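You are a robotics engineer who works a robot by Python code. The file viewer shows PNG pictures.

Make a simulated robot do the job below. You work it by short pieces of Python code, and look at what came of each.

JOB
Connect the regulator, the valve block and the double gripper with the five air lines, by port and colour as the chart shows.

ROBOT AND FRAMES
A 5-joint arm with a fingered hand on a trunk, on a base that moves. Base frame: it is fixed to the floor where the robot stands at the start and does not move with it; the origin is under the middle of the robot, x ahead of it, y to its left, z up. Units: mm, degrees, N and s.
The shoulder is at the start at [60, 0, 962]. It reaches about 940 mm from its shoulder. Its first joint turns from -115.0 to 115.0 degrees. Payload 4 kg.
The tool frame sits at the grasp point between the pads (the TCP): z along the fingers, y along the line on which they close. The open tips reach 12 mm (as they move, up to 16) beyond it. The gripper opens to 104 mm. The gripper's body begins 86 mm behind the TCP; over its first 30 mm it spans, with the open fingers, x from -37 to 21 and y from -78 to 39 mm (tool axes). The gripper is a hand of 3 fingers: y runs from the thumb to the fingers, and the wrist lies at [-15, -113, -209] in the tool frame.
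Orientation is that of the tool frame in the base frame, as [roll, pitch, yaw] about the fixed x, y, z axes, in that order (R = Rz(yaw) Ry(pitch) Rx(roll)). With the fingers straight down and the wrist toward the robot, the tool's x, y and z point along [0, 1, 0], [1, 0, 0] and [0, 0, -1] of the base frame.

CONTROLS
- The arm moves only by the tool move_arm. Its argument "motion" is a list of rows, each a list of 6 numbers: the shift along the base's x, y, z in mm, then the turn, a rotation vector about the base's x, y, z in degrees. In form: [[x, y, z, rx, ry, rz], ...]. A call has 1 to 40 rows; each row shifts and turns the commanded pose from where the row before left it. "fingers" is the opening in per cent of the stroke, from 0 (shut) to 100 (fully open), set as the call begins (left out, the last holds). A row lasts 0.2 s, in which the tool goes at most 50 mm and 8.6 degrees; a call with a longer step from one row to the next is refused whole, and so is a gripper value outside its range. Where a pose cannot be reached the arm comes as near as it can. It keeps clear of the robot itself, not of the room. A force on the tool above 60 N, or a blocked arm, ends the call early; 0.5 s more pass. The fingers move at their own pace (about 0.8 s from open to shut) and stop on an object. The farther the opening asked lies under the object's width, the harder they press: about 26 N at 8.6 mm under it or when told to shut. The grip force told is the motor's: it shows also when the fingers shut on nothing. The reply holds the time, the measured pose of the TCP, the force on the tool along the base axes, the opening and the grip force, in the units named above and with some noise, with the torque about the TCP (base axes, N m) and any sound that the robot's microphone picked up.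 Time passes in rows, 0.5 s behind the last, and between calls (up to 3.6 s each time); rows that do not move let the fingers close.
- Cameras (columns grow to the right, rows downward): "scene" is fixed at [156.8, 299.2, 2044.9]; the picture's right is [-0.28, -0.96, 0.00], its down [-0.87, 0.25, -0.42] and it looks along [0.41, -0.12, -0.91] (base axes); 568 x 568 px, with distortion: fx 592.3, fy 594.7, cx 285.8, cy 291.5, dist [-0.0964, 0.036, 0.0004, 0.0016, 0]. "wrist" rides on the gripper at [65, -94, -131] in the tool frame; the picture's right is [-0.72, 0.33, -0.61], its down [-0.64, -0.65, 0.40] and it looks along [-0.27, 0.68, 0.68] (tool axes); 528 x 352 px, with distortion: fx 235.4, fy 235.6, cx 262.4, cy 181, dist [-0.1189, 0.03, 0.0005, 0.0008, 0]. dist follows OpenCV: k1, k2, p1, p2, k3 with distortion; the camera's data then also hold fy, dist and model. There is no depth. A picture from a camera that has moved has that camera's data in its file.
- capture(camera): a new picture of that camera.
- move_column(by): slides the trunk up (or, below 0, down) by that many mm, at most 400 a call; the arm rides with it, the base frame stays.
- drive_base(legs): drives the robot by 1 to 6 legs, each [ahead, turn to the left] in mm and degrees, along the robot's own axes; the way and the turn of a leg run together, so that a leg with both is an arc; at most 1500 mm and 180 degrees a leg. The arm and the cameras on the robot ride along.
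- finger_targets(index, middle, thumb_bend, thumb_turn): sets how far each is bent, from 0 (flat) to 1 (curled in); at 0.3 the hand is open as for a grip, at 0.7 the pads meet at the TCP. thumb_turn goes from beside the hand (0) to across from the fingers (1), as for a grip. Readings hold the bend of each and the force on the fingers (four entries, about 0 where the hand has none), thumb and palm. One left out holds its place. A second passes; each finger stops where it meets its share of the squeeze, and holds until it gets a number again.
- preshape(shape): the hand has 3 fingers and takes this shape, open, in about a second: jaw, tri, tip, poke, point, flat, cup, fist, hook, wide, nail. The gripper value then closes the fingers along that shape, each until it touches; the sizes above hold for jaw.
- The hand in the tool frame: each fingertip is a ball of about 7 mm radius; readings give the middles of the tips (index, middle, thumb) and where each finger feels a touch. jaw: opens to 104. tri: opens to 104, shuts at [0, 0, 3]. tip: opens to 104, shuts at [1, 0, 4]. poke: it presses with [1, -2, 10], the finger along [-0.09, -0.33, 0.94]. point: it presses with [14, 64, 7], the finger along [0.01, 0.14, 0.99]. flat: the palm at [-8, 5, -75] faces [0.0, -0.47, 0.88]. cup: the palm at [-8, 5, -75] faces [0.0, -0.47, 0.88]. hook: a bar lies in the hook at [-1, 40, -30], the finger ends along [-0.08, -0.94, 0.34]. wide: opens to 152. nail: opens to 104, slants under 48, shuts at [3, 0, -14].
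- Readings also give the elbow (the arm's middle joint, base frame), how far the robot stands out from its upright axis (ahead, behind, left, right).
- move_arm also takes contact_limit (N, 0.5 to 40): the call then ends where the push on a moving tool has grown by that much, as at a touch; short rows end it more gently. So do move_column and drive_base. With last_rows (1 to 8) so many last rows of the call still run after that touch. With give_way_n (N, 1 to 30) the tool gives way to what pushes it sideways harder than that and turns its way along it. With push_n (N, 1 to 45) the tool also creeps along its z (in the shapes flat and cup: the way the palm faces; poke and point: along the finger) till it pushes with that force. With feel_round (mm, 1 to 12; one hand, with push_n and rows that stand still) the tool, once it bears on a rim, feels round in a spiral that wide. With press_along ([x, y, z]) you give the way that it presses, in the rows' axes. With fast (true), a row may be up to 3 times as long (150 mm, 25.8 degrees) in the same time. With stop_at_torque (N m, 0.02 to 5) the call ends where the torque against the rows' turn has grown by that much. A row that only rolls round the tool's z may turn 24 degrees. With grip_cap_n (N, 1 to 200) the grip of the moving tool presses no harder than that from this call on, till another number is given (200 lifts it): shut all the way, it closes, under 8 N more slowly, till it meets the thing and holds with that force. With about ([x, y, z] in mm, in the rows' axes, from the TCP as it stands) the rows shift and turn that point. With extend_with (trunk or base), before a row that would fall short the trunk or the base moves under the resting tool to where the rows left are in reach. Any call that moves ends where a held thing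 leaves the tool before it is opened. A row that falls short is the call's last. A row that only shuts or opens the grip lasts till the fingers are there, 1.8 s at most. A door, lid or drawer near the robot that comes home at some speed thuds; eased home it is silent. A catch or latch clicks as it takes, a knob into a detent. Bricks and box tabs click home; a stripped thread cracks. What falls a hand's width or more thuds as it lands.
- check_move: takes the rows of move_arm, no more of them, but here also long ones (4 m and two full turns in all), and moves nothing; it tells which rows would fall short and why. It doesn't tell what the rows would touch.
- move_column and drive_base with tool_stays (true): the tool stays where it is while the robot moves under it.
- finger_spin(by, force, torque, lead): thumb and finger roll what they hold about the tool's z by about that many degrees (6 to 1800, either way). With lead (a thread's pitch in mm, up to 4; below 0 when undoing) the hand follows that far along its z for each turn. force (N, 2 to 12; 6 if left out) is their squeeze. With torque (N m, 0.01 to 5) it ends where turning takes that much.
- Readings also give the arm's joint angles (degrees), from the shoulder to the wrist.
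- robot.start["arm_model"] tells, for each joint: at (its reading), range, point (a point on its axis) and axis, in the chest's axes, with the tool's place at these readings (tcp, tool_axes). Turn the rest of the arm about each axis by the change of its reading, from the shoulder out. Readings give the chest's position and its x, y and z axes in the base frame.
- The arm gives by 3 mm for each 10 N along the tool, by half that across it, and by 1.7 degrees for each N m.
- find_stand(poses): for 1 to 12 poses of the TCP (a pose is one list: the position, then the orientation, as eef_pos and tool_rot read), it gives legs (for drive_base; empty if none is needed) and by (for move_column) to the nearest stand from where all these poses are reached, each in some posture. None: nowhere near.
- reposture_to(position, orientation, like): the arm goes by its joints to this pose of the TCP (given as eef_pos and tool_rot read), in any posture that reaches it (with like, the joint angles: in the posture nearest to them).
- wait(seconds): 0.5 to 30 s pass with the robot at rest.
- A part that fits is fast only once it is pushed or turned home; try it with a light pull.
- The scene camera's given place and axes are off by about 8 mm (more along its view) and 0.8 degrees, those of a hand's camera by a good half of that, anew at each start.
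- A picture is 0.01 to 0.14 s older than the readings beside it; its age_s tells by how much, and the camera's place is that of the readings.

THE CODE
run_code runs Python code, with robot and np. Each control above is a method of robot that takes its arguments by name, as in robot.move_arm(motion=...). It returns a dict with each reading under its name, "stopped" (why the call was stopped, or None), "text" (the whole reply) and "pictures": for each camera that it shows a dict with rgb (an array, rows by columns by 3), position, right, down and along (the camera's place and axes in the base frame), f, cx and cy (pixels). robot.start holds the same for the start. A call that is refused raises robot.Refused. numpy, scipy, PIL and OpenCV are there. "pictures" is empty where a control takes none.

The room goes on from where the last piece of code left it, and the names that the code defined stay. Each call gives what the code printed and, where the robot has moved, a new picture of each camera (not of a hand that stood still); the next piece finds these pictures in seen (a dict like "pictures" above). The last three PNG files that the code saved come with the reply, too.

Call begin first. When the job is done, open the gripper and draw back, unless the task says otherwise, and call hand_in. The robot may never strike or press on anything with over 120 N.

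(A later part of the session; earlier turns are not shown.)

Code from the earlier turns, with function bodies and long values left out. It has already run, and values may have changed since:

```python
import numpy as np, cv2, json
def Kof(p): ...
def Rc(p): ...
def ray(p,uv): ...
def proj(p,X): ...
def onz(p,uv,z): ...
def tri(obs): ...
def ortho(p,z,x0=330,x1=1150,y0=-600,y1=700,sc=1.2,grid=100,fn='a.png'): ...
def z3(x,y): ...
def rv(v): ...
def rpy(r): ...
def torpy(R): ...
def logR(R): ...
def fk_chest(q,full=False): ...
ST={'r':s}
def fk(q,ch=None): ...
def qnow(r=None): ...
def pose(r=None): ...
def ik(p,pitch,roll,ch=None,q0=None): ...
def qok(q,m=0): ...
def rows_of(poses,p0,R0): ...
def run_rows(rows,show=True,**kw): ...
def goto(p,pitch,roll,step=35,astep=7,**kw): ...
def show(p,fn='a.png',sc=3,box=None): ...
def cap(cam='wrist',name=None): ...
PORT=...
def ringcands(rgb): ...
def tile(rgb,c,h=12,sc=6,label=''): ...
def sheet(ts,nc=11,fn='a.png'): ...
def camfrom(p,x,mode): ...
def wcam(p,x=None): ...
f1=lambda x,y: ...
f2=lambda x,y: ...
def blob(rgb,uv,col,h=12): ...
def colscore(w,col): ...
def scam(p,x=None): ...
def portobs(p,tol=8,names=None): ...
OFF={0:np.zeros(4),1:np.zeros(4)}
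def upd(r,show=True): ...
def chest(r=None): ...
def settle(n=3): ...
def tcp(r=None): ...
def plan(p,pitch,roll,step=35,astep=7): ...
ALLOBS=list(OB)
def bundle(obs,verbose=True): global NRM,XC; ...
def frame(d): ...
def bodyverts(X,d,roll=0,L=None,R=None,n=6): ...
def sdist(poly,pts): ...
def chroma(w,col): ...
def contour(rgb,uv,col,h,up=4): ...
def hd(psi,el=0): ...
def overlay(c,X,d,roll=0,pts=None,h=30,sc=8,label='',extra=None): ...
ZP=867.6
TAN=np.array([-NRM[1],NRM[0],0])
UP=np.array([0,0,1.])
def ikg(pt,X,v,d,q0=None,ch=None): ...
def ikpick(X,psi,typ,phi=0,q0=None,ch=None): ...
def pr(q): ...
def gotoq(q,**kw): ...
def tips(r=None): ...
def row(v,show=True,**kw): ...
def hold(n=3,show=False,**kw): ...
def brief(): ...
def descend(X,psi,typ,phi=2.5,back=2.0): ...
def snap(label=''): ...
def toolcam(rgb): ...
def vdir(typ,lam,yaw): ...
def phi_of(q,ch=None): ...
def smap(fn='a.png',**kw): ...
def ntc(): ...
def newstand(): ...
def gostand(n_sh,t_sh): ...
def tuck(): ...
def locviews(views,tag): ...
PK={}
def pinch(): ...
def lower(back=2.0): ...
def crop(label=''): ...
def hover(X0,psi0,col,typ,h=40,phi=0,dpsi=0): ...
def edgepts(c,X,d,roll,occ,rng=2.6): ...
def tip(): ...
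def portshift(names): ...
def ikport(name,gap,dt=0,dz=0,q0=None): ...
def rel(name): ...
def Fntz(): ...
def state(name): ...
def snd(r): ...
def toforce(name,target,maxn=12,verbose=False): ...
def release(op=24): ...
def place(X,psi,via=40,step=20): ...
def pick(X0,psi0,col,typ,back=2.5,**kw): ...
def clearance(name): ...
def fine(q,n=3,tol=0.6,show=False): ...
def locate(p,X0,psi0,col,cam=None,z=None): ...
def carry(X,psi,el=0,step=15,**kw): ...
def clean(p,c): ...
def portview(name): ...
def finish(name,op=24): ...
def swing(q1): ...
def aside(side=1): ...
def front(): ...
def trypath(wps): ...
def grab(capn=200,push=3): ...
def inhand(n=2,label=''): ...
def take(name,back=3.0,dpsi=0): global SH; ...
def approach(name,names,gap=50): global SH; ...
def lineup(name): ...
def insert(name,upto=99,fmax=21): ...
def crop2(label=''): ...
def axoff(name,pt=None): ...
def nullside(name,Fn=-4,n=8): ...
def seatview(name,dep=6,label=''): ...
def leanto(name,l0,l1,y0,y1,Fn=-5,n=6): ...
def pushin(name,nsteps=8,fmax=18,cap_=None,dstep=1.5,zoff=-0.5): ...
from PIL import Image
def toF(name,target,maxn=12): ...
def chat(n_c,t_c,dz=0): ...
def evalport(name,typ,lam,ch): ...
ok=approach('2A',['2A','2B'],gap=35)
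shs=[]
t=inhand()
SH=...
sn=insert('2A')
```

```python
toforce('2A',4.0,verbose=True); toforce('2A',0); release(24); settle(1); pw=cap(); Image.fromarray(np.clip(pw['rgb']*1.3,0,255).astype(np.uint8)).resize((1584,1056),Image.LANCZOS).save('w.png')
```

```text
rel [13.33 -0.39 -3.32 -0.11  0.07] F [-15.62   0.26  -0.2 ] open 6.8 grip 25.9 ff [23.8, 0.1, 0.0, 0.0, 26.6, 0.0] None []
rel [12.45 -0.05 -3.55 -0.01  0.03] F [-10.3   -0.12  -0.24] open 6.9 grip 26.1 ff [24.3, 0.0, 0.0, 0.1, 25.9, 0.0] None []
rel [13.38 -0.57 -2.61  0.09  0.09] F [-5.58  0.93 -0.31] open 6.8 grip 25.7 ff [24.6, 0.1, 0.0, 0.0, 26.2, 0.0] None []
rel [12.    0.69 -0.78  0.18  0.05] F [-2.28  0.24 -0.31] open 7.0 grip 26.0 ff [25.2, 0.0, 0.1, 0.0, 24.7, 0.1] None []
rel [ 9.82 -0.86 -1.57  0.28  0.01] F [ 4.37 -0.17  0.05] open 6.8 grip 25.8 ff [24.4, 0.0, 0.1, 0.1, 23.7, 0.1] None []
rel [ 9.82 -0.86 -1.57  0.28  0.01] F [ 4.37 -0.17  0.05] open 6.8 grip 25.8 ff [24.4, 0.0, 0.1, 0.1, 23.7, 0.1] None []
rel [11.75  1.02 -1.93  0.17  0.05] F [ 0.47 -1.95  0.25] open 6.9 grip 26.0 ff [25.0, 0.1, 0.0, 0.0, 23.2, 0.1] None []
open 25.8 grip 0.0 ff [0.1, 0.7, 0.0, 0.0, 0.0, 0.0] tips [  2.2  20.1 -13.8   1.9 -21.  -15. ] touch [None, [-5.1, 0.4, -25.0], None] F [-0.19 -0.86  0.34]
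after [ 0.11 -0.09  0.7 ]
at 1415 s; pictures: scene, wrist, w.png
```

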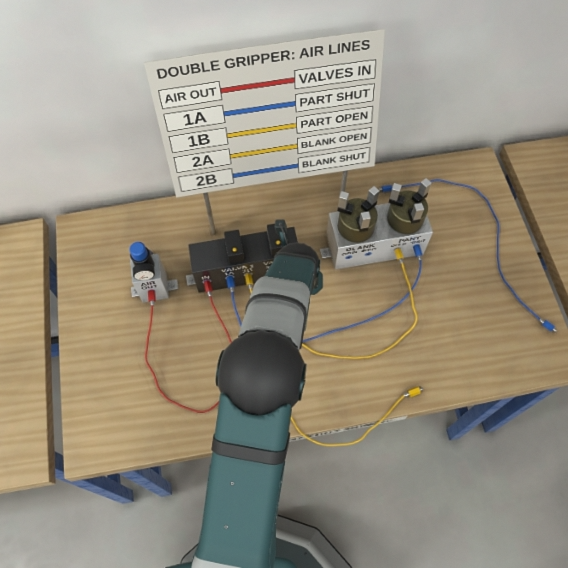

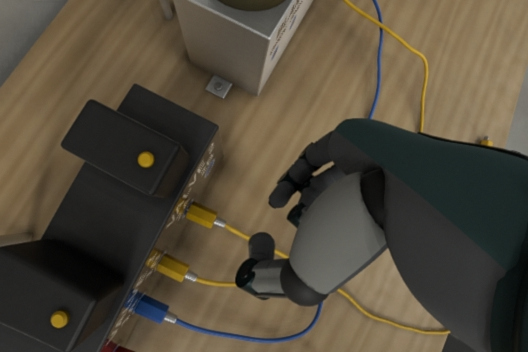

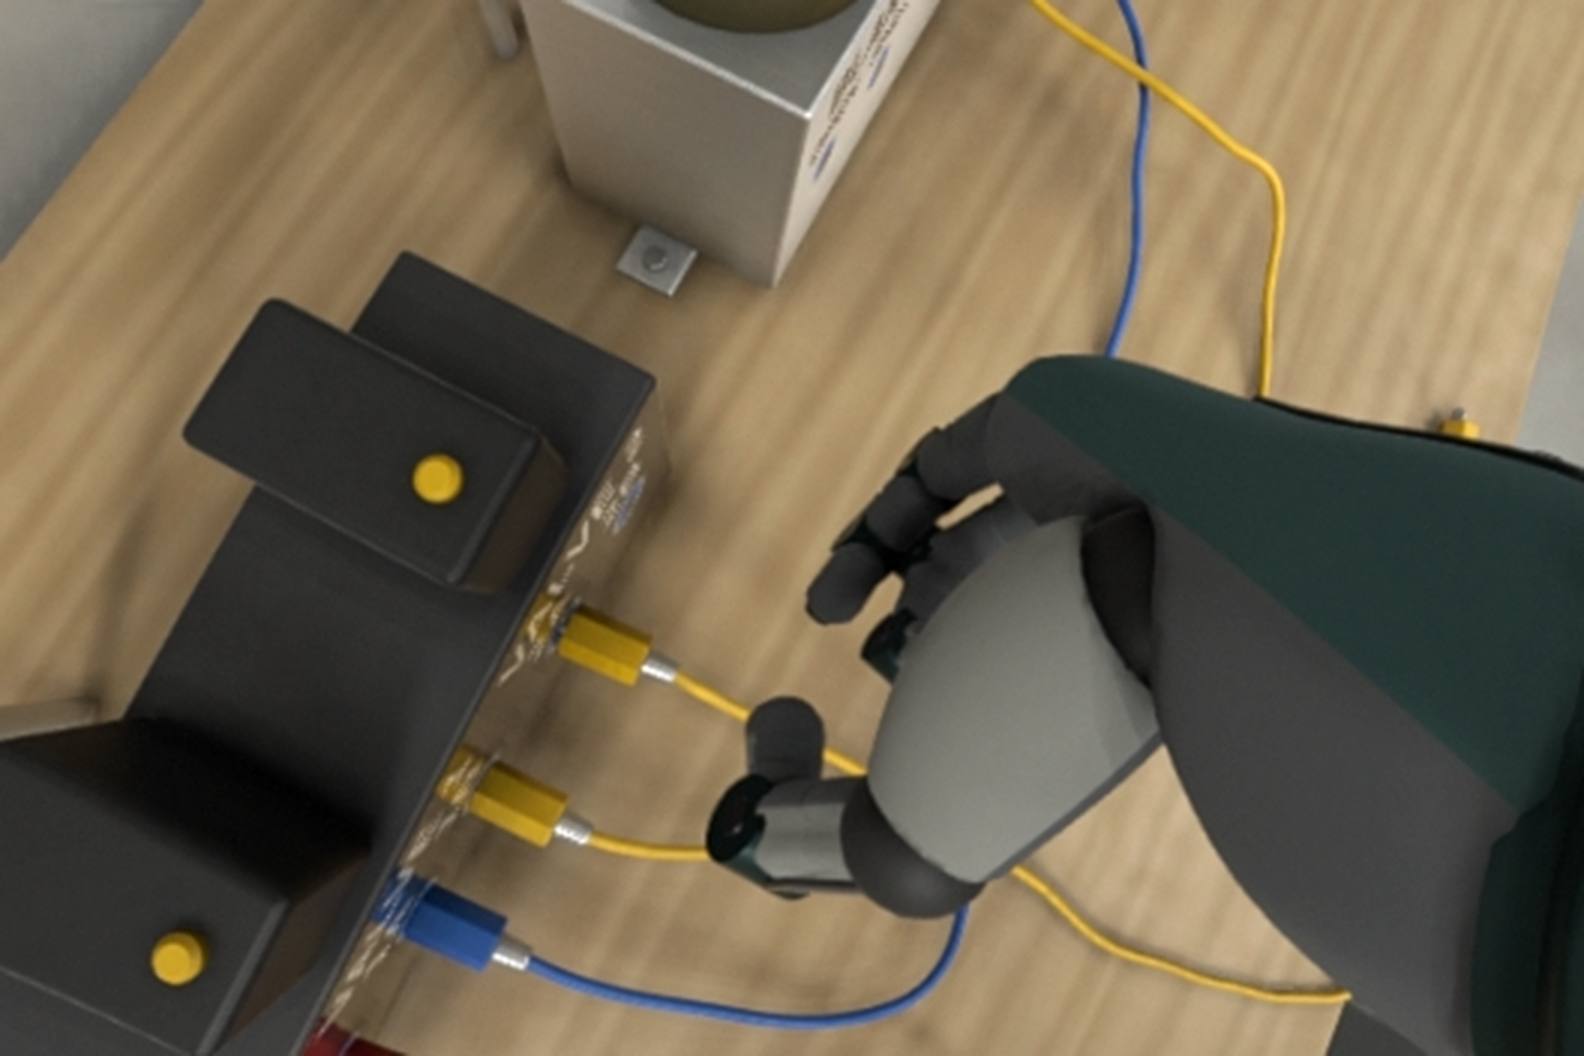

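```python
def ntmap(c,rgb,t0,t1,z,n0=-50,n1=12,sc=10):
    ts=np.arange(t0,t1,-1/sc); ns=np.arange(n1,n0,-1/sc); T,N=np.meshgrid(ts,ns)
    P=(706+N)[...,None]*NRM+T[...,None]*TAN+UP*z
    uv=proj(c,P.reshape(-1,3)).reshape(P.shape[:2]+(2,)).astype(np.float32)
    im=cv2.remap(rgb,uv[...,0],uv[...,1],cv2.INTER_CUBIC).copy()
    for n_ in (0,-24,-34):
        y=int((n1-n_)*sc); im[y,::4]=[0,255,0]
    return im
ps=[cap() for i in range(4)]; rgb=np.clip(np.mean([p['rgb'] for p in ps],0)*1.5,0,255).astype(np.uint8); c=wcam(ps[0])
print([ (k,round(PORT[k]@NRM,1),round(PORT[k]@TAN,1)) for k in PORT])
Image.fromarray(ntmap(c,rgb,345,180,910)).save('a.png')
```

```text
[('air', np.float64(706.1), np.float64(494.7)), ('IN', np.float64(706.0), np.float64(374.8)), ('1A', np.float64(706.0), np.float64(324.9)), ('1B', np.float64(706.0), np.float64(284.7)), ('2A', np.float64(706.0), np.float64(234.7)), ('2B', np.float64(706.0), np.float64(194.7)), ('g1', np.float64(706.1), np.float64(61.7)), ('g2', np.float64(706.1), np.float64(17.6)), ('g3', np.float64(706.1), np.float64(-48.4)), ('g4', np.float64(706.1), np.float64(-92.3))]
at 1415 s; pictures: a.png
```

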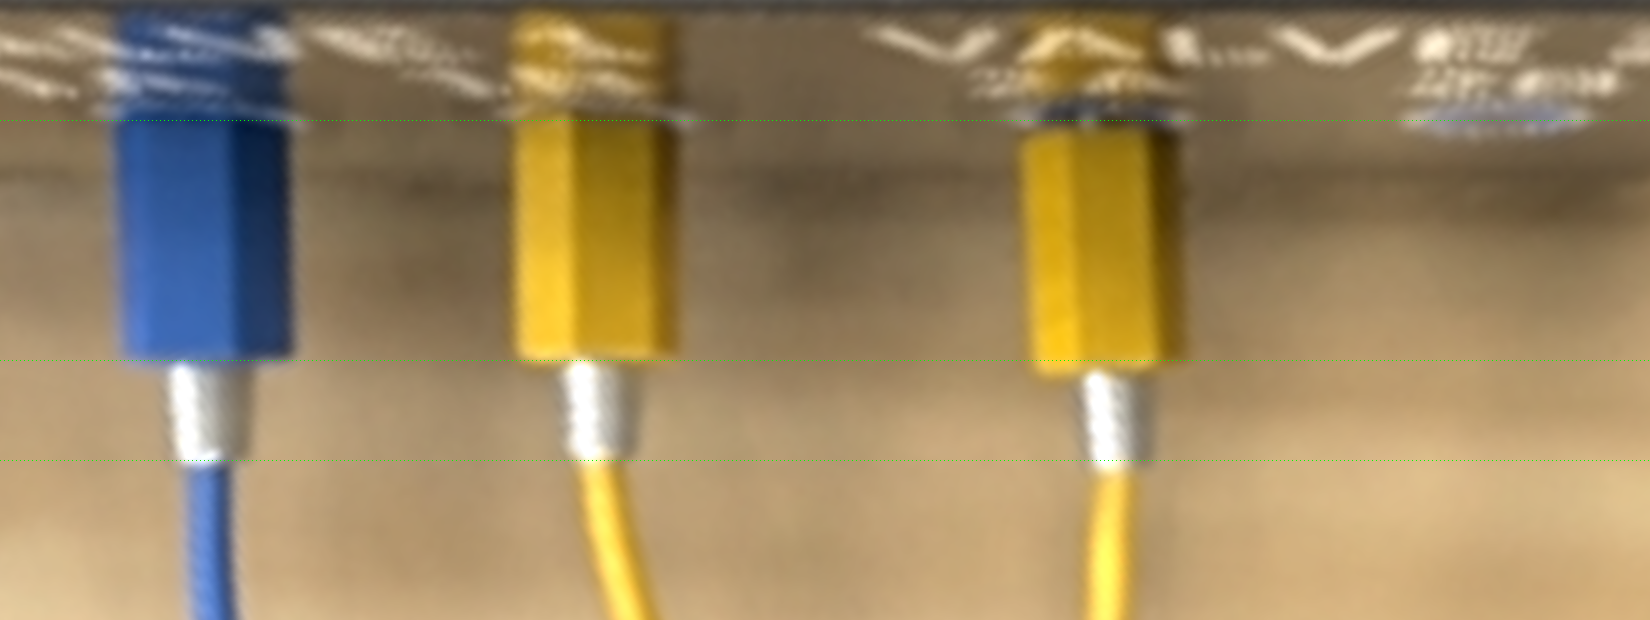

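```python
def regrip(name,typ,lam,out=0.0,back=1.5,capn=12):
    v=vdir(typ,lam,0); Xc=np.array([2.8,-1.2,-12.3])+v*back
    tgt=PORT[name]+SH-NRM*(12+out)
    q,e=ikg(Xc,tgt,v,NRM,qnow()); assert e<0.5; p,R=fk(q); d=-R[:,2]
    goto(p+d*30-NRM*10,*pr(q),step=12,show=False,fingers=25); goto(p+d*14-NRM*2,*pr(q),step=6,show=False)
    r=gotoq(q,step=4,show=False,contact_limit=4); fine(q,3,0.7); brief(); t=crop('open')
    hold(8,fingers=0,grip_cap_n=5); hold(3); brief(); hold(4,fingers=0,grip_cap_n=capn); brief()
    PK.update(typ=typ,vt=v,Xt=tcp()[1].T@(tgt-tcp()[0])); return [t,crop('closed')]
ts=regrip('2A','A',21,out=1.3); sheet([np.clip(x*1.5,0,255).astype(np.uint8) for x in ts],2); state('2A')
```

```text
fine err [-0.1 -0.4 -0.1]
open 25.3 grip 0.1 ff [0.0, 0.0, 0.1, 0.0, 0.1, 0.0] tips [  1.7  19.4 -12.9   1.9 -21.  -15. ] touch None F [ 0.01  0.27 -0.41]
open 9.8 grip 5.6 ff [4.7, 0.0, 0.0, 0.0, 4.8, 0.1] tips [  4.7  11.3 -13.8   3.  -14.5 -15.7] touch [[3.0, 6.6, -13.0], None, [2.7, -8.3, -13.8]] F [-0.86  0.68 -0.11]
open 7.3 grip 12.5 ff [11.5, 0.0, 0.0, 0.0, 11.3, 0.0] tips [  3.5   9.9 -12.7   3.  -14.5 -15.7] touch [[2.6, 5.6, -11.1], None, [1.4, -8.7, -11.1]] F [-0.58  0.17  0.37]
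rel [ 8.6  -0.02  0.04 -0.06  0.12] F [-0.59  0.11  0.37] open 7.3 grip 12.5 ff [11.5, 0.0, 0.0, 0.0, 11.3, 0.0] None []
at 1425 s; pictures: scene, wrist, a.png
```

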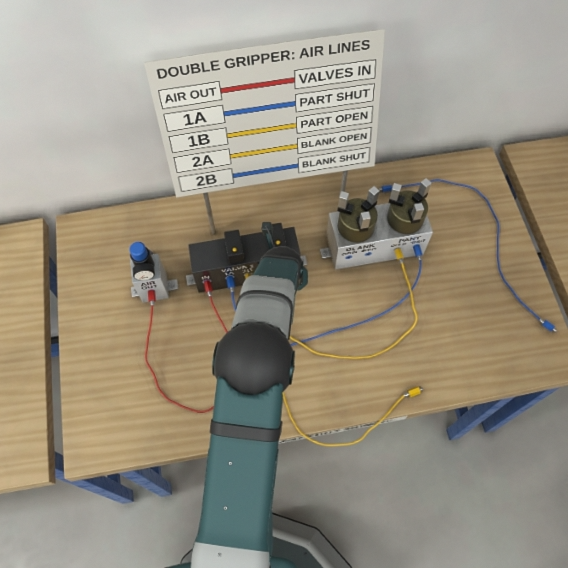

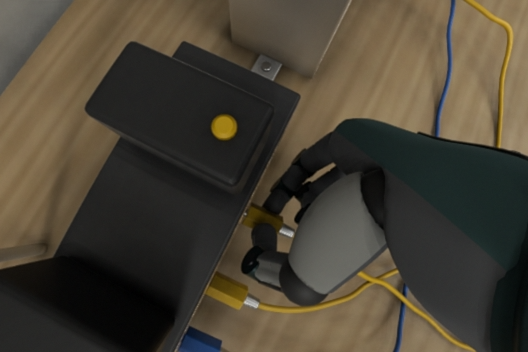

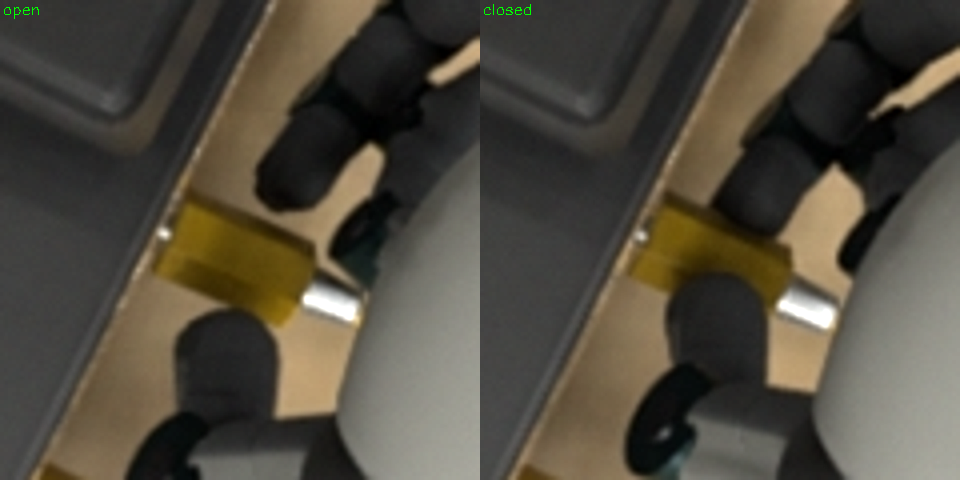

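```python
hold(4,fingers=0,grip_cap_n=200); ts=[]
for i in range(10):
    F=Fntz(); lat=np.clip((F[1:]-[-0.7,0])*0.2,-0.4,0.4)
    r=run_rows([list(NRM*0.8+TAN*lat[0]/2+UP*lat[1]/2)+[0,0,0]]*2,show=False); snd(r); snd(hold(3)); state('2A')
    if i%2==1: ts.append(crop('%.0f'%Fntz()[0]))
    if -Fntz()[0]>19: break
toforce('2A',0); ts.append(crop('0')); sheet([np.clip(x*1.5,0,255).astype(np.uint8) for x in ts],len(ts))
```

```text
rel [ 8.57  0.83 -0.3   0.04  0.14] F [-4.61 -0.6   0.81] open 6.0 grip 26.3 ff [24.0, 0.1, 0.0, 0.1, 23.3, 0.1] None []
rel [ 8.44 -0.2  -0.4  -0.06  0.06] F [-6.94  0.44  1.19] open 6.0 grip 25.5 ff [23.7, 0.0, 0.0, 0.0, 24.2, 0.1] None []
rel [ 8.49  0.76 -0.66 -0.06 -0.03] F [-7.43 -0.49 -0.62] open 6.0 grip 25.4 ff [23.5, 0.1, 0.1, 0.0, 22.6, 0.0] None []
rel [10.35  0.09 -0.93 -0.15 -0.02] F [-8.32 -0.84 -0.03] open 5.5 grip 26.2 ff [24.3, 0.1, 0.1, 0.0, 23.0, 0.0] None []
rel [10.89 -0.23 -0.85 -0.25 -0.  ] F [-9.56 -0.97  0.13] open 5.5 grip 26.3 ff [24.9, 0.1, 0.1, 0.0, 23.2, 0.1] None []
rel [11.41  1.05 -1.17 -0.24 -0.16] F [-14.29   0.37   0.16] open 5.5 grip 26.3 ff [26.0, 0.1, 0.0, 0.0, 24.2, 0.0] None []
rel [10.87  1.22 -2.03 -0.24 -0.34] F [-16.3    0.46  -0.79] open 5.6 grip 26.0 ff [27.7, 0.0, 0.1, 0.0, 23.5, 0.0] None []
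rel [11.38  1.07 -0.62 -0.24 -0.22] F [-19.06   1.23  -0.19] open 6.0 grip 26.2 ff [27.0, 0.1, 0.0, 0.0, 25.3, 0.1] None []
rel [ 9.71 -0.01 -0.65 -0.05 -0.1 ] F [-0.92 -0.39 -0.38] open 5.8 grip 25.8 ff [31.1, 0.0, 0.0, 0.0, 22.5, 0.0] None []
at 1442 s; pictures: scene, wrist
```

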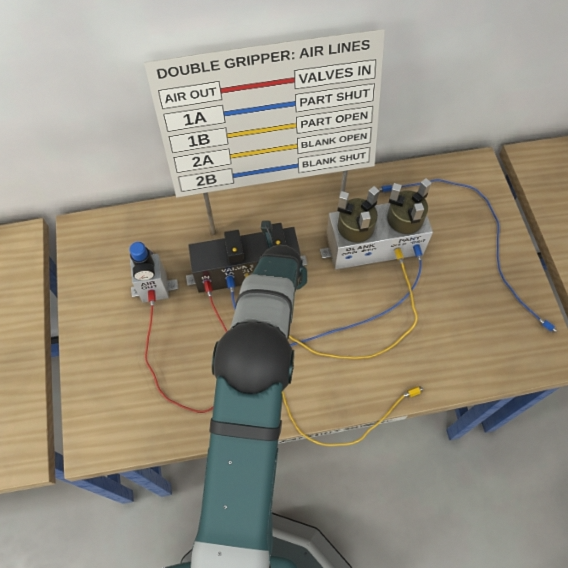

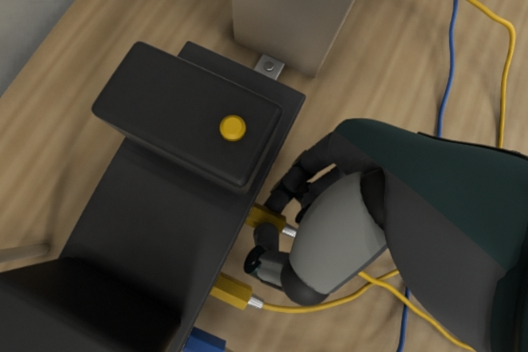

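```python
toforce('2A',5); toforce('2A',-11); toforce('2A',0); release(24); settle(1)
def topview(t0,t1):
    ps=[cap() for i in range(4)]; rgb=np.clip(np.mean([p['rgb'] for p in ps],0)*1.5,0,255).astype(np.uint8); return ntmap(wcam(ps[0]),rgb,t0,t1,910)
Image.fromarray(topview(345,180)).save('b.png')
```

```text
rel [ 9.17  0.91  0.28  0.05 -0.04] F [ 4.79  0.04 -1.57] open 4.9 grip 25.4 ff [31.1, 0.0, 0.1, 0.0, 21.1, 0.0] None []
rel [11.29  0.38 -1.68 -0.24 -0.19] F [-10.39   0.28  -0.23] open 4.9 grip 26.0 ff [29.6, 0.1, 0.0, 0.1, 23.9, 0.0] None []
rel [11.95 -0.83 -0.46 -0.06  0.01] F [ 0.25 -1.83  0.14] open 5.2 grip 25.8 ff [30.3, 0.1, 0.1, 0.0, 23.5, 0.0] None []
open 25.5 grip 0.0 ff [0.1, 0.1, 0.0, 0.1, 0.1, 0.0] tips [  2.3  19.6 -13.4   2.  -19.6 -14.8] touch None F [-0.31 -0.57 -0.43]
after [-0.86 -0.4  -0.3 ]
at 1462 s; pictures: scene, wrist, b.png
```

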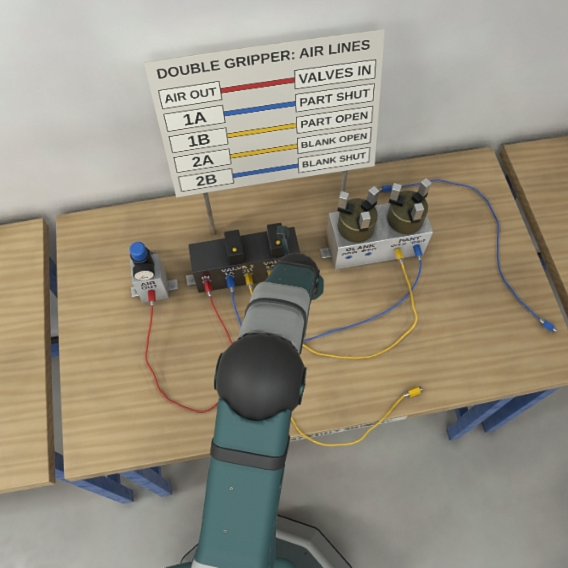

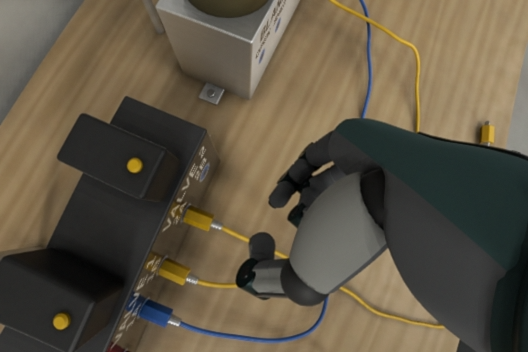

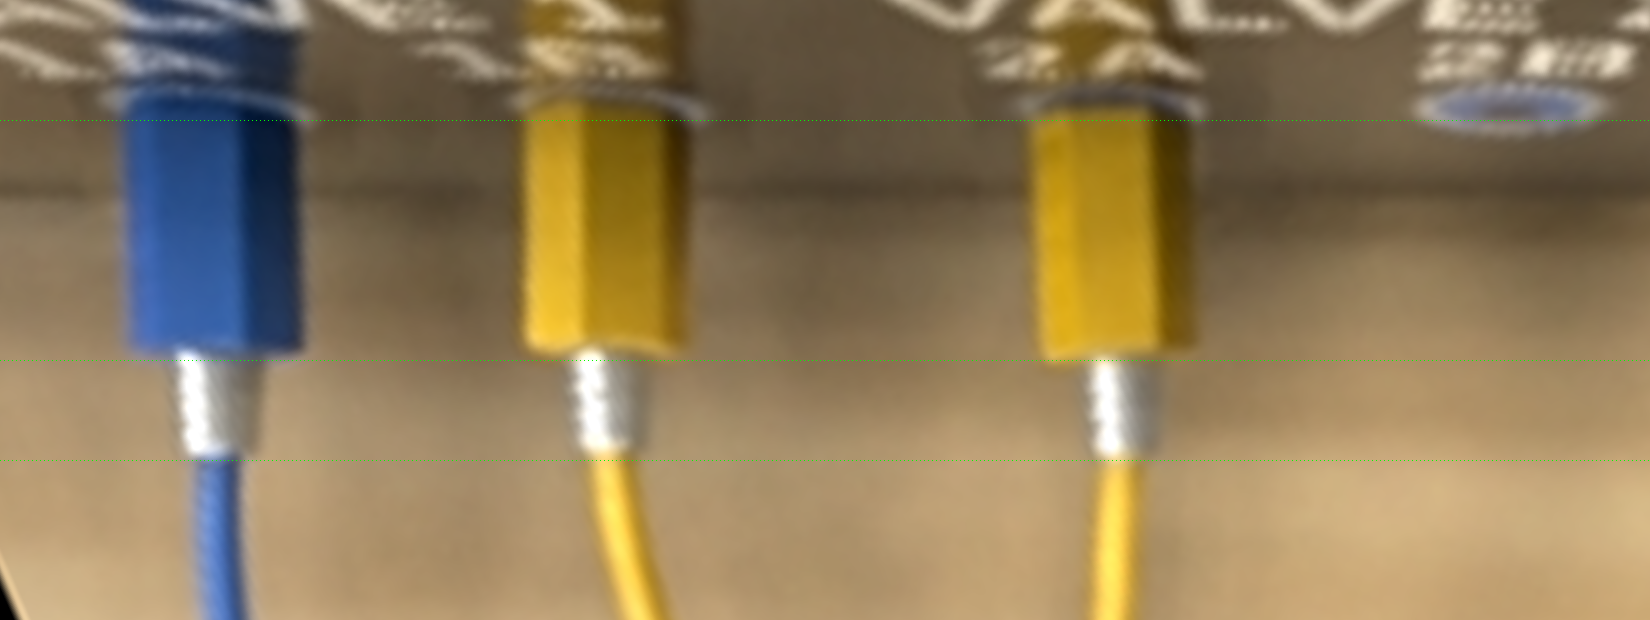

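```python
aside(1); p=smap(x0=280)
```

```text
at 1473 s; pictures: scene, wrist, a.png
```

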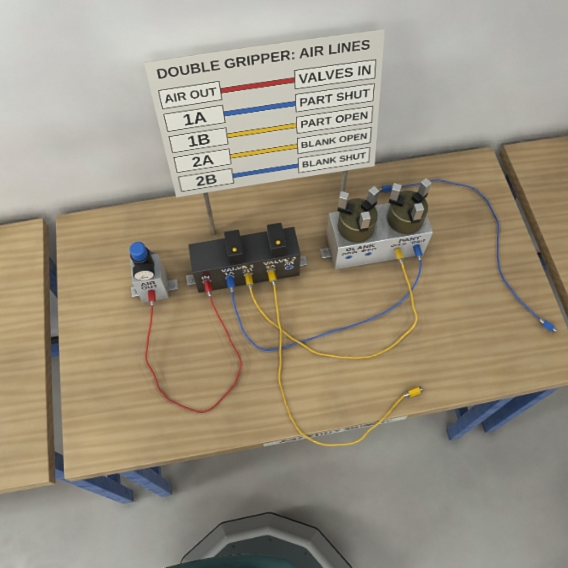

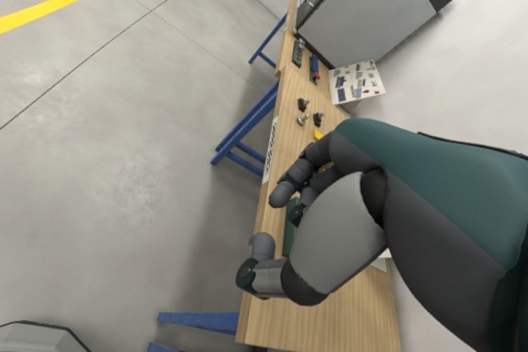

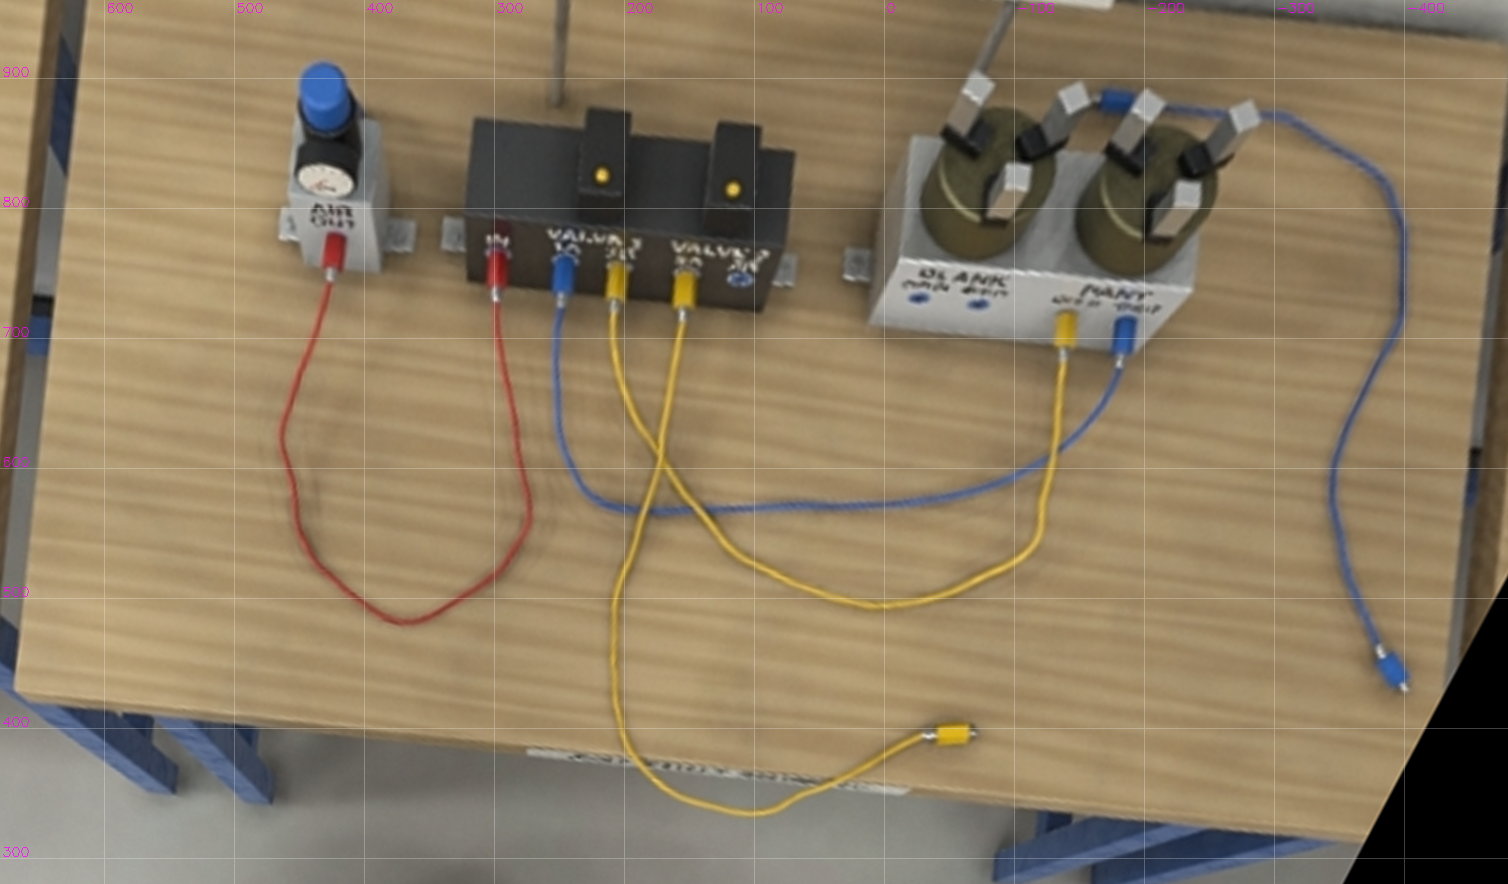

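```python
c0,R0=chest(); n0,t0_,h0=ntc()
LP=[([450,-392,930],-140,10),([490,-400,1020],-125,30),([530,-400,1150],-110,50),([560,-398,1300],-100,70),([580,-388,1450],-90,85),([580,-375,1560],-90,89),([500,-200,1570],-90,89),([455,0,1570],-90,89),([447,200,1570],-90,89),([445,300,1560],-90,89),([445,300,1485],-90,89),([445,250,1440],-90,85),([447,140,1350],-90,75),([450,0,1220],-90,60),([453,-140,1080],-90,40),([457,-240,960],-92,18),([460,-290,900],-95,4)]
for nc,tc in ((-100,60),(-100,110),(-70,110),(-130,80)):
    ch=chat(nc,tc); q,e,lam=ikpick(np.array([445,-390,ZP]),-147,'B',0,None,ch); print('stand',nc,tc,'lam %.1f'%lam,q.round(),round(e,1))
    v=vdir('B',lam,0); s=''
    for X,ps,el in LP:
        q,e=ikg(np.array([2,-1.8,-12]),np.array(X,float),v,hd(ps,el),q,ch); s+=' %s%s'%(q.round().astype(int).tolist(),'' if e<0.5 else '!!%.0f'%e)
    print(s)
```

```text
stand -100 60 lam -8.7 [41. 64. 84. -6. 14.] 0.0
 [40, 65, 100, -65, -4] [37, 49, 97, -30, -25] [34, 38, 91, -15, -47] [31, 30, 83, -7, -67] [29, 27, 69, 4, -81] [29, 28, 51, 19, -84] [19, -3, 90, 10, -84] [-1, -18, 103, 13, -84]!!10 [-24, -18, 104, 11, -84]!!5 [-34, -13, 102, 7, -84] [-34, -14, 115, -5, -84] [-29, -16, 125, -14, -80] [-16, -15, 139, -30, -70] [1, 0, 145, -43, -55] [17, 21, 130, -27, -39] [27, 47, 93, 19, -29] [31, 76, 44, 66, -25]
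stand -100 110 lam -6.3 [44. 68. 75.  0. 10.] 0.0
 [43, 64, 94, -50, -5] [40, 52, 89, -24, -27] [37, 43, 83, -12, -49] [34, 35, 76, -6, -69] [33, 32, 62, 4, -82] [32, 34, 42, 19, -85] [23, 0, 88, 7, -85] [5, -18, 105, 9, -85]!!9 [-18, -18, 104, 12, -85]!!22 [-30, -18, 108, 5, -85] [-30, -18, 120, -7, -85]!!1 [-24, -18, 128, -17, -82]!!9 [-11, -17, 141, -31, -71] [7, 0, 144, -41, -57] [22, 23, 126, -24, -43] [31, 49, 88, 21, -34] [35, 80, 37, 66, -31]
stand -70 110 lam -5.0 [45. 65. 81. -3.  8.] 0.0
 [44, 61, 99, -48, -6] [41, 49, 94, -27, -29] [38, 39, 90, -16, -51] [36, 31, 83, -10, -70] [34, 27, 71, -1, -83] [33, 27, 55, 13, -86] [24, -5, 94, 5, -86] [6, -18, 102, 15, -85]!!37 [-20, -18, 101, 18, -85]!!49 [-31, -18, 106, 8, -86]!!26 [-31, -18, 121, -9, -86]!!27 [-26, -18, 131, -23, -83]!!35 [-12, -18, 146, -38, -72]!!16 [7, -4, 147, -39, -57]!!9 [23, 20, 132, -27, -44] [32, 46, 96, 16, -36] [36, 71, 55, 55, -33]
stand -130 80 lam -8.9 [40. 68. 74. -0. 15.] 0.0
 [39, 67, 92, -60, -4] [37, 53, 87, -25, -25] [34, 44, 81, -10, -47] [32, 37, 72, -2, -67] [30, 35, 56, 9, -80] [29, 40, 30, 27, -84] [20, 4, 83, 11, -84] [2, -15, 101, 11, -84] [-20, -15, 102, 10, -84] [-31, -11, 100, 8, -84] [-31, -11, 112, -4, -84] [-26, -13, 122, -13, -80] [-13, -11, 135, -29, -70] [3, 4, 139, -40, -55] [18, 25, 123, -22, -39] [27, 52, 83, 25, -29] [31, 92, 12, 79, -26]!!5
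at 1473 s; pictures: none, as the robot has not moved
```

```python
front(); gostand(-60,60)
locviews([([570,-40,1000],140,10),([600,20,985],138,10)],'s%d_'%ST['stand']); bundle(ALLOBS,False); print(OFF[ST['stand']], ntc())
goto([500,-150,1040],145,0,show=False)
hover([445,-390],-147,'b','B'); sheet(PK['t'],1)
```

```text
t 1488.2 p [ 473.66   21.81 1169.2 ] F [-0.2, -0.3, -0.4] open 25.5 0.1 q [ -0.1  -6.1 133.3  15.9   0.2] stop: None
t 1490.0 p [ 365.03   36.06 1169.42] F [-0.5, -0.6, -0.3] open 25.5 0.0 q [ -0.1  -6.1 133.3  16.    0.3] stop: None
n,t,heading (np.float64(-120.41043984152415), np.float64(71.86899510512205), np.float64(-7.741167628535371))
s11_0 [('2B', [0.6, -0.4]), ('g1', [0.4, -0.2]), ('g2', [0.3, -0.2]), ('g4', [-3.4, 3.5])]
s11_1 [('2B', [-0.3, 0.2]), ('g1', [-0.6, -0.1]), ('g2', [2.6, 1.0])]
[-0.28 -0.53  0.13  0.04] (np.float64(-120.48840445040996), np.float64(71.28957028509843), np.float64(-7.6970373969735535))
plug [ 442.67 -388.25  867.6 ] psi -147.7 lam -9.6 [37.48 65.97 79.4  -3.44 15.72] 3.6809645978521246e-13
at 1503 s; pictures: scene, wrist, a.png
```

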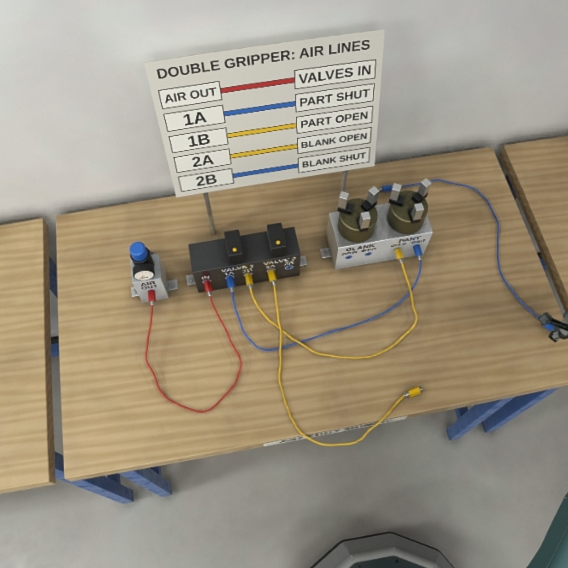

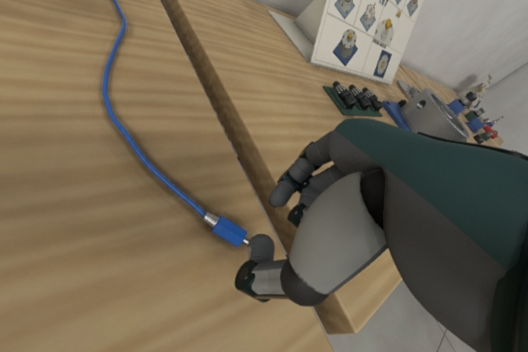

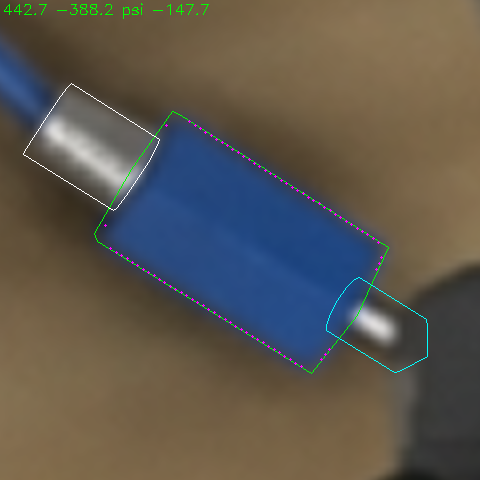

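```python
ok=take(None,0.5,dpsi=2); print(ok)
if ok: out=trypath(LP)
```

```text
fine err [-0.1 -0.7 -0.1]
fine err [-0.7 -0.3  0.3]
open 29.0 grip 0.0 ff [0.3, 0.0, 0.0, 0.1, 2.7, 0.0] tips [  2.3  21.7 -14.3   1.2 -21.5 -14.7] touch [None, None, [-3.7, -24.6, -7.0]] F [0.27 0.04 3.18]
pinch-G [-0.56 -0.29 -0.1 ] None
open 11.5 grip 5.6 ff [6.6, 0.1, 0.1, 0.1, 6.7, 0.0] tips [  3.4  12.3 -13.9   2.8 -14.2 -14.9] touch [[2.7, 7.9, -13.0], None, [1.7, -8.7, -12.9]] F [0.05 0.75 3.21]
open 7.5 grip 25.9 ff [22.0, 0.0, 0.0, 0.1, 21.8, 0.0] tips [  3.6  10.7 -13.9   3.5 -12.9 -14.8] touch [[3.5, 6.2, -14.8], None, [2.8, -8.8, -14.1]] F [ 0.06 -0.18 -0.11]
in hand (from bench) [  2.94  -0.06 -15.27] [-0.99 -0.04 -0.14]
inhand [  2.46  -1.1  -13.56 -12.11  -1.17   8.76] n 59 cost 0.12 tip [-18.95  -1.54 -18.15]
True
[450, -392, 930] -140 10 [ 37.  58.  91. -23.   2.] pitch 126 e 0.0
[490, -400, 1020] -125 30 [ 34.  51.  88. -17. -23.] pitch 122 e 0.0
[530, -400, 1150] -110 50 [ 31.  42.  82.  -6. -45.] pitch 118 e 0.0
[560, -398, 1300] -100 70 [ 29.  35.  74.   2. -65.] pitch 110 e 0.0
[580, -388, 1450] -90 85 [ 27.  33.  57.  13. -79.] pitch 103 e 0.0
[580, -375, 1560] -90 89 [ 26.  39.  31.  31. -83.] pitch 101 e 0.0
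[500, -200, 1570] -90 89 [ 16.   2.  82.  16. -83.] pitch 101 e 0.0
[455, 0, 1570] -90 89 [ -2. -15. 100.  16. -83.] pitch 100 e 0.0
[447, 200, 1570] -90 89 [-25. -15. 100.  15. -83.] pitch 100 e 0.0
[445, 300, 1560] -90 89 [-35. -10.  97.  13. -83.] pitch 100 e 0.0
[445, 300, 1485] -90 89 [-35. -11. 110.   1. -83.] pitch 100 e 0.0
[445, 250, 1440] -90 85 [-30. -13. 120.  -8. -79.] pitch 99 e 0.0
[447, 140, 1350] -90 75 [-17. -12. 134. -24. -69.] pitch 98 e 0.0
[450, 0, 1220] -90 60 [ -1.   2. 139. -34. -53.] pitch 106 e 0.0
[453, -140, 1080] -90 40 [ 15.  23. 123. -16. -38.] pitch 129 e 0.0
[457, -240, 960] -92 18 [ 24.  52.  81.  32. -27.] pitch 165 e 0.0
[460, -290, 900] -95 4 [ 28.  92.  12.  83. -24.] pitch 188 e 8.6
at 1524 s; pictures: scene, wrist, a.png
```

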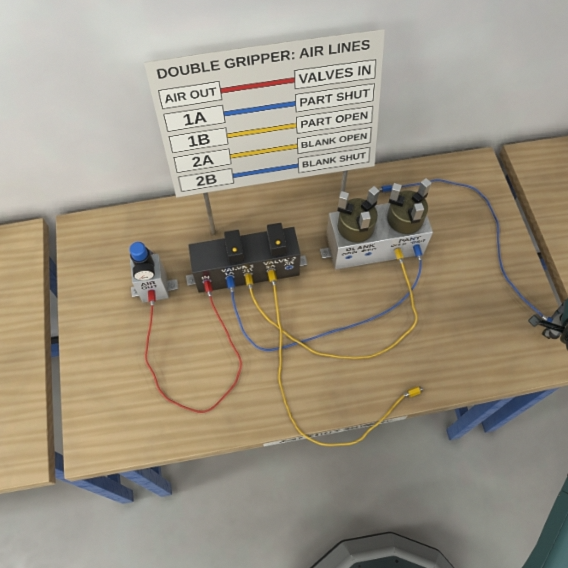

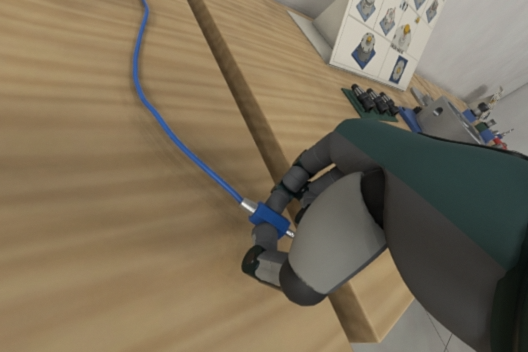

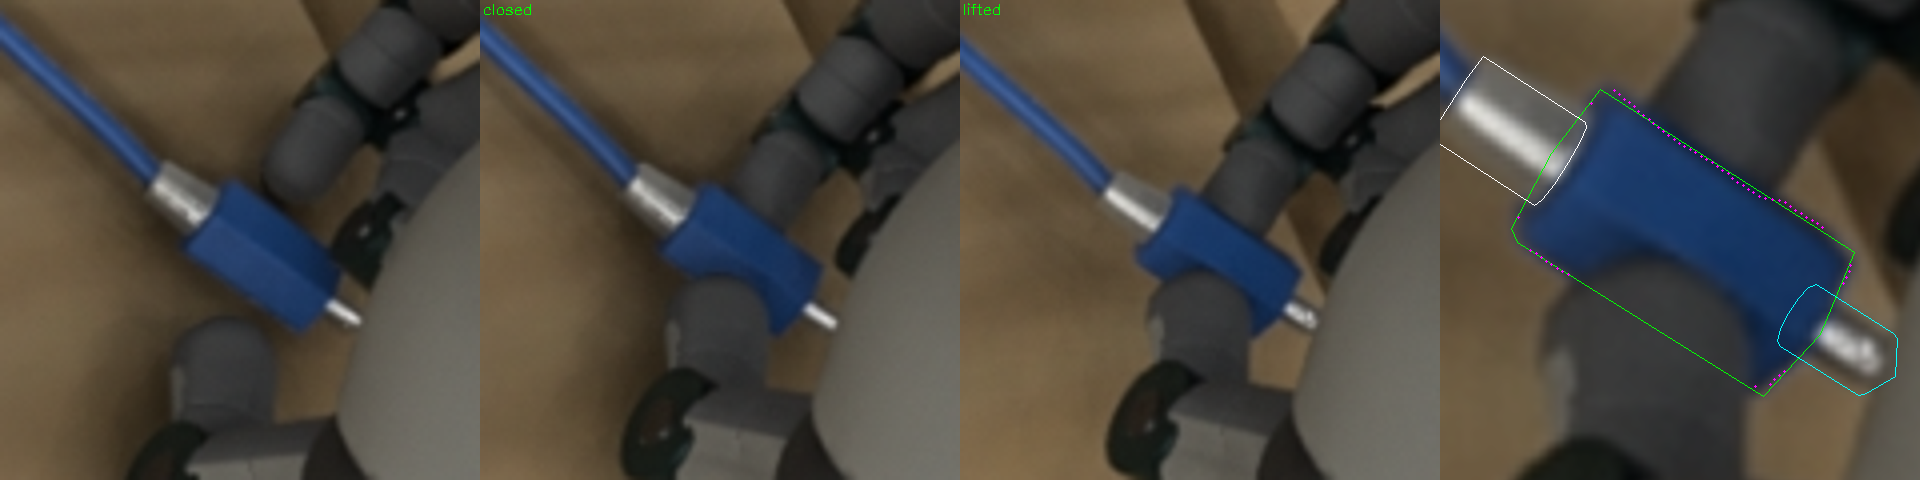

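```python
ims=[]
for (q,e) in out[:5]:
    r=gotoq(q,step=14,astep=4,show=False); print(r['opening'],r['stopped'],np.round(r['contact_force'],1)); snd(r); ims.append(cap('scene')['rgb'][60:400,300:568])
    if r['stopped'] or r['opening']<4 or np.linalg.norm(r['contact_force'])>4: break
sheet(ims,len(ims))
```

```text
7.5 None [ 0.7  0.2 -0.3]
7.4 None [-0.2  0.5  0.1]
7.6 None [ 0.3  0.8 -0.3]
7.4 None [ 0.9  0.  -0.6]
7.3 None [-0.7  0.9 -0.2]
at 1537 s; pictures: scene, wrist, a.png
```

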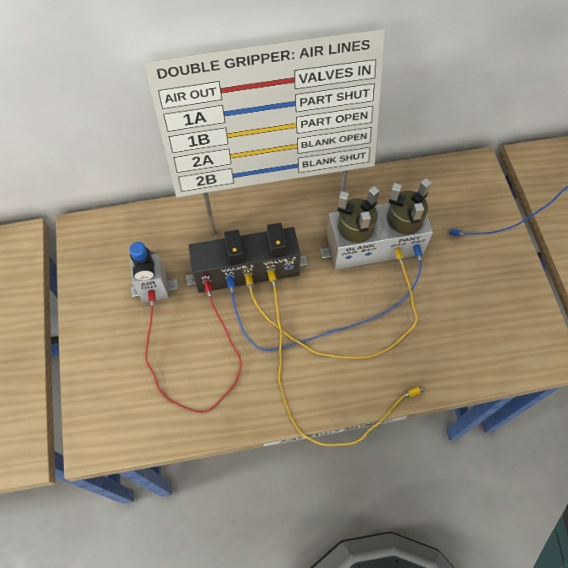

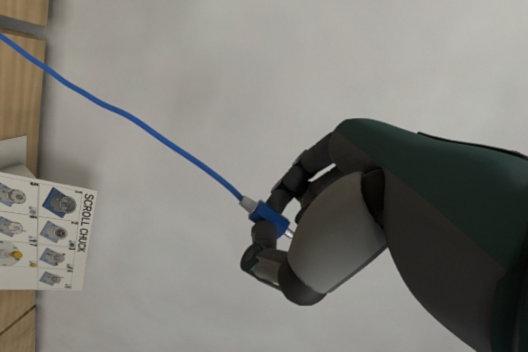

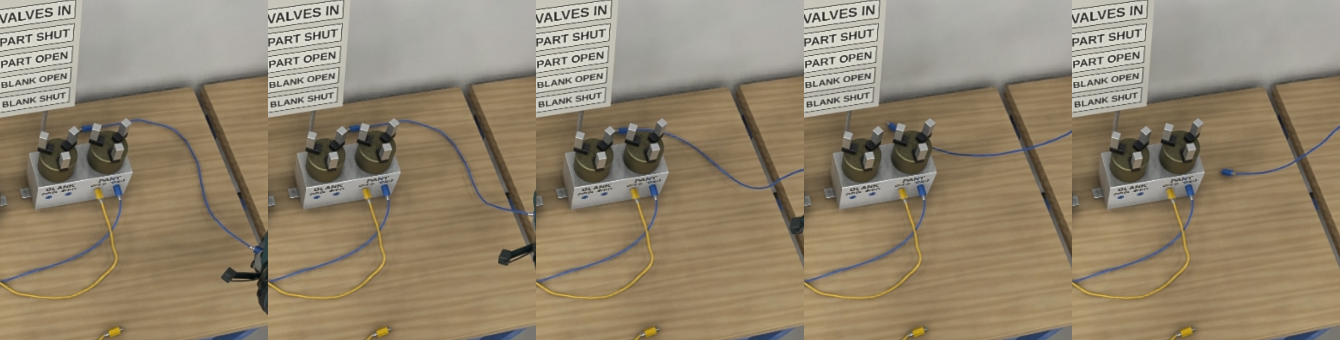

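```python
ims=[]
for k,(q,e) in enumerate(out[5:10]):
    r=gotoq(q,step=10 if k==0 else 16,astep=4,show=False); print(r['opening'],r['stopped'],np.round(r['contact_force'],1)); snd(r)
    if k in(0,4): upd(robot.wait(seconds=3),False)
    ims.append(cap('scene')['rgb'][160:500,100:568])
    if r['stopped'] or r['opening']<4 or np.linalg.norm(r['contact_force'])>4: break
sheet(ims,3)
```

```text
7.3 None [ 0.6 -0.1 -0.5]
7.3 None [ 1.1  0.4 -0.9]
7.3 None [ 0.5 -1.1 -0.2]
7.3 None [-0.9  0.6 -0.7]
7.3 None [ 0.7 -0.3 -1. ]
at 1558 s; pictures: scene, wrist, a.png
```

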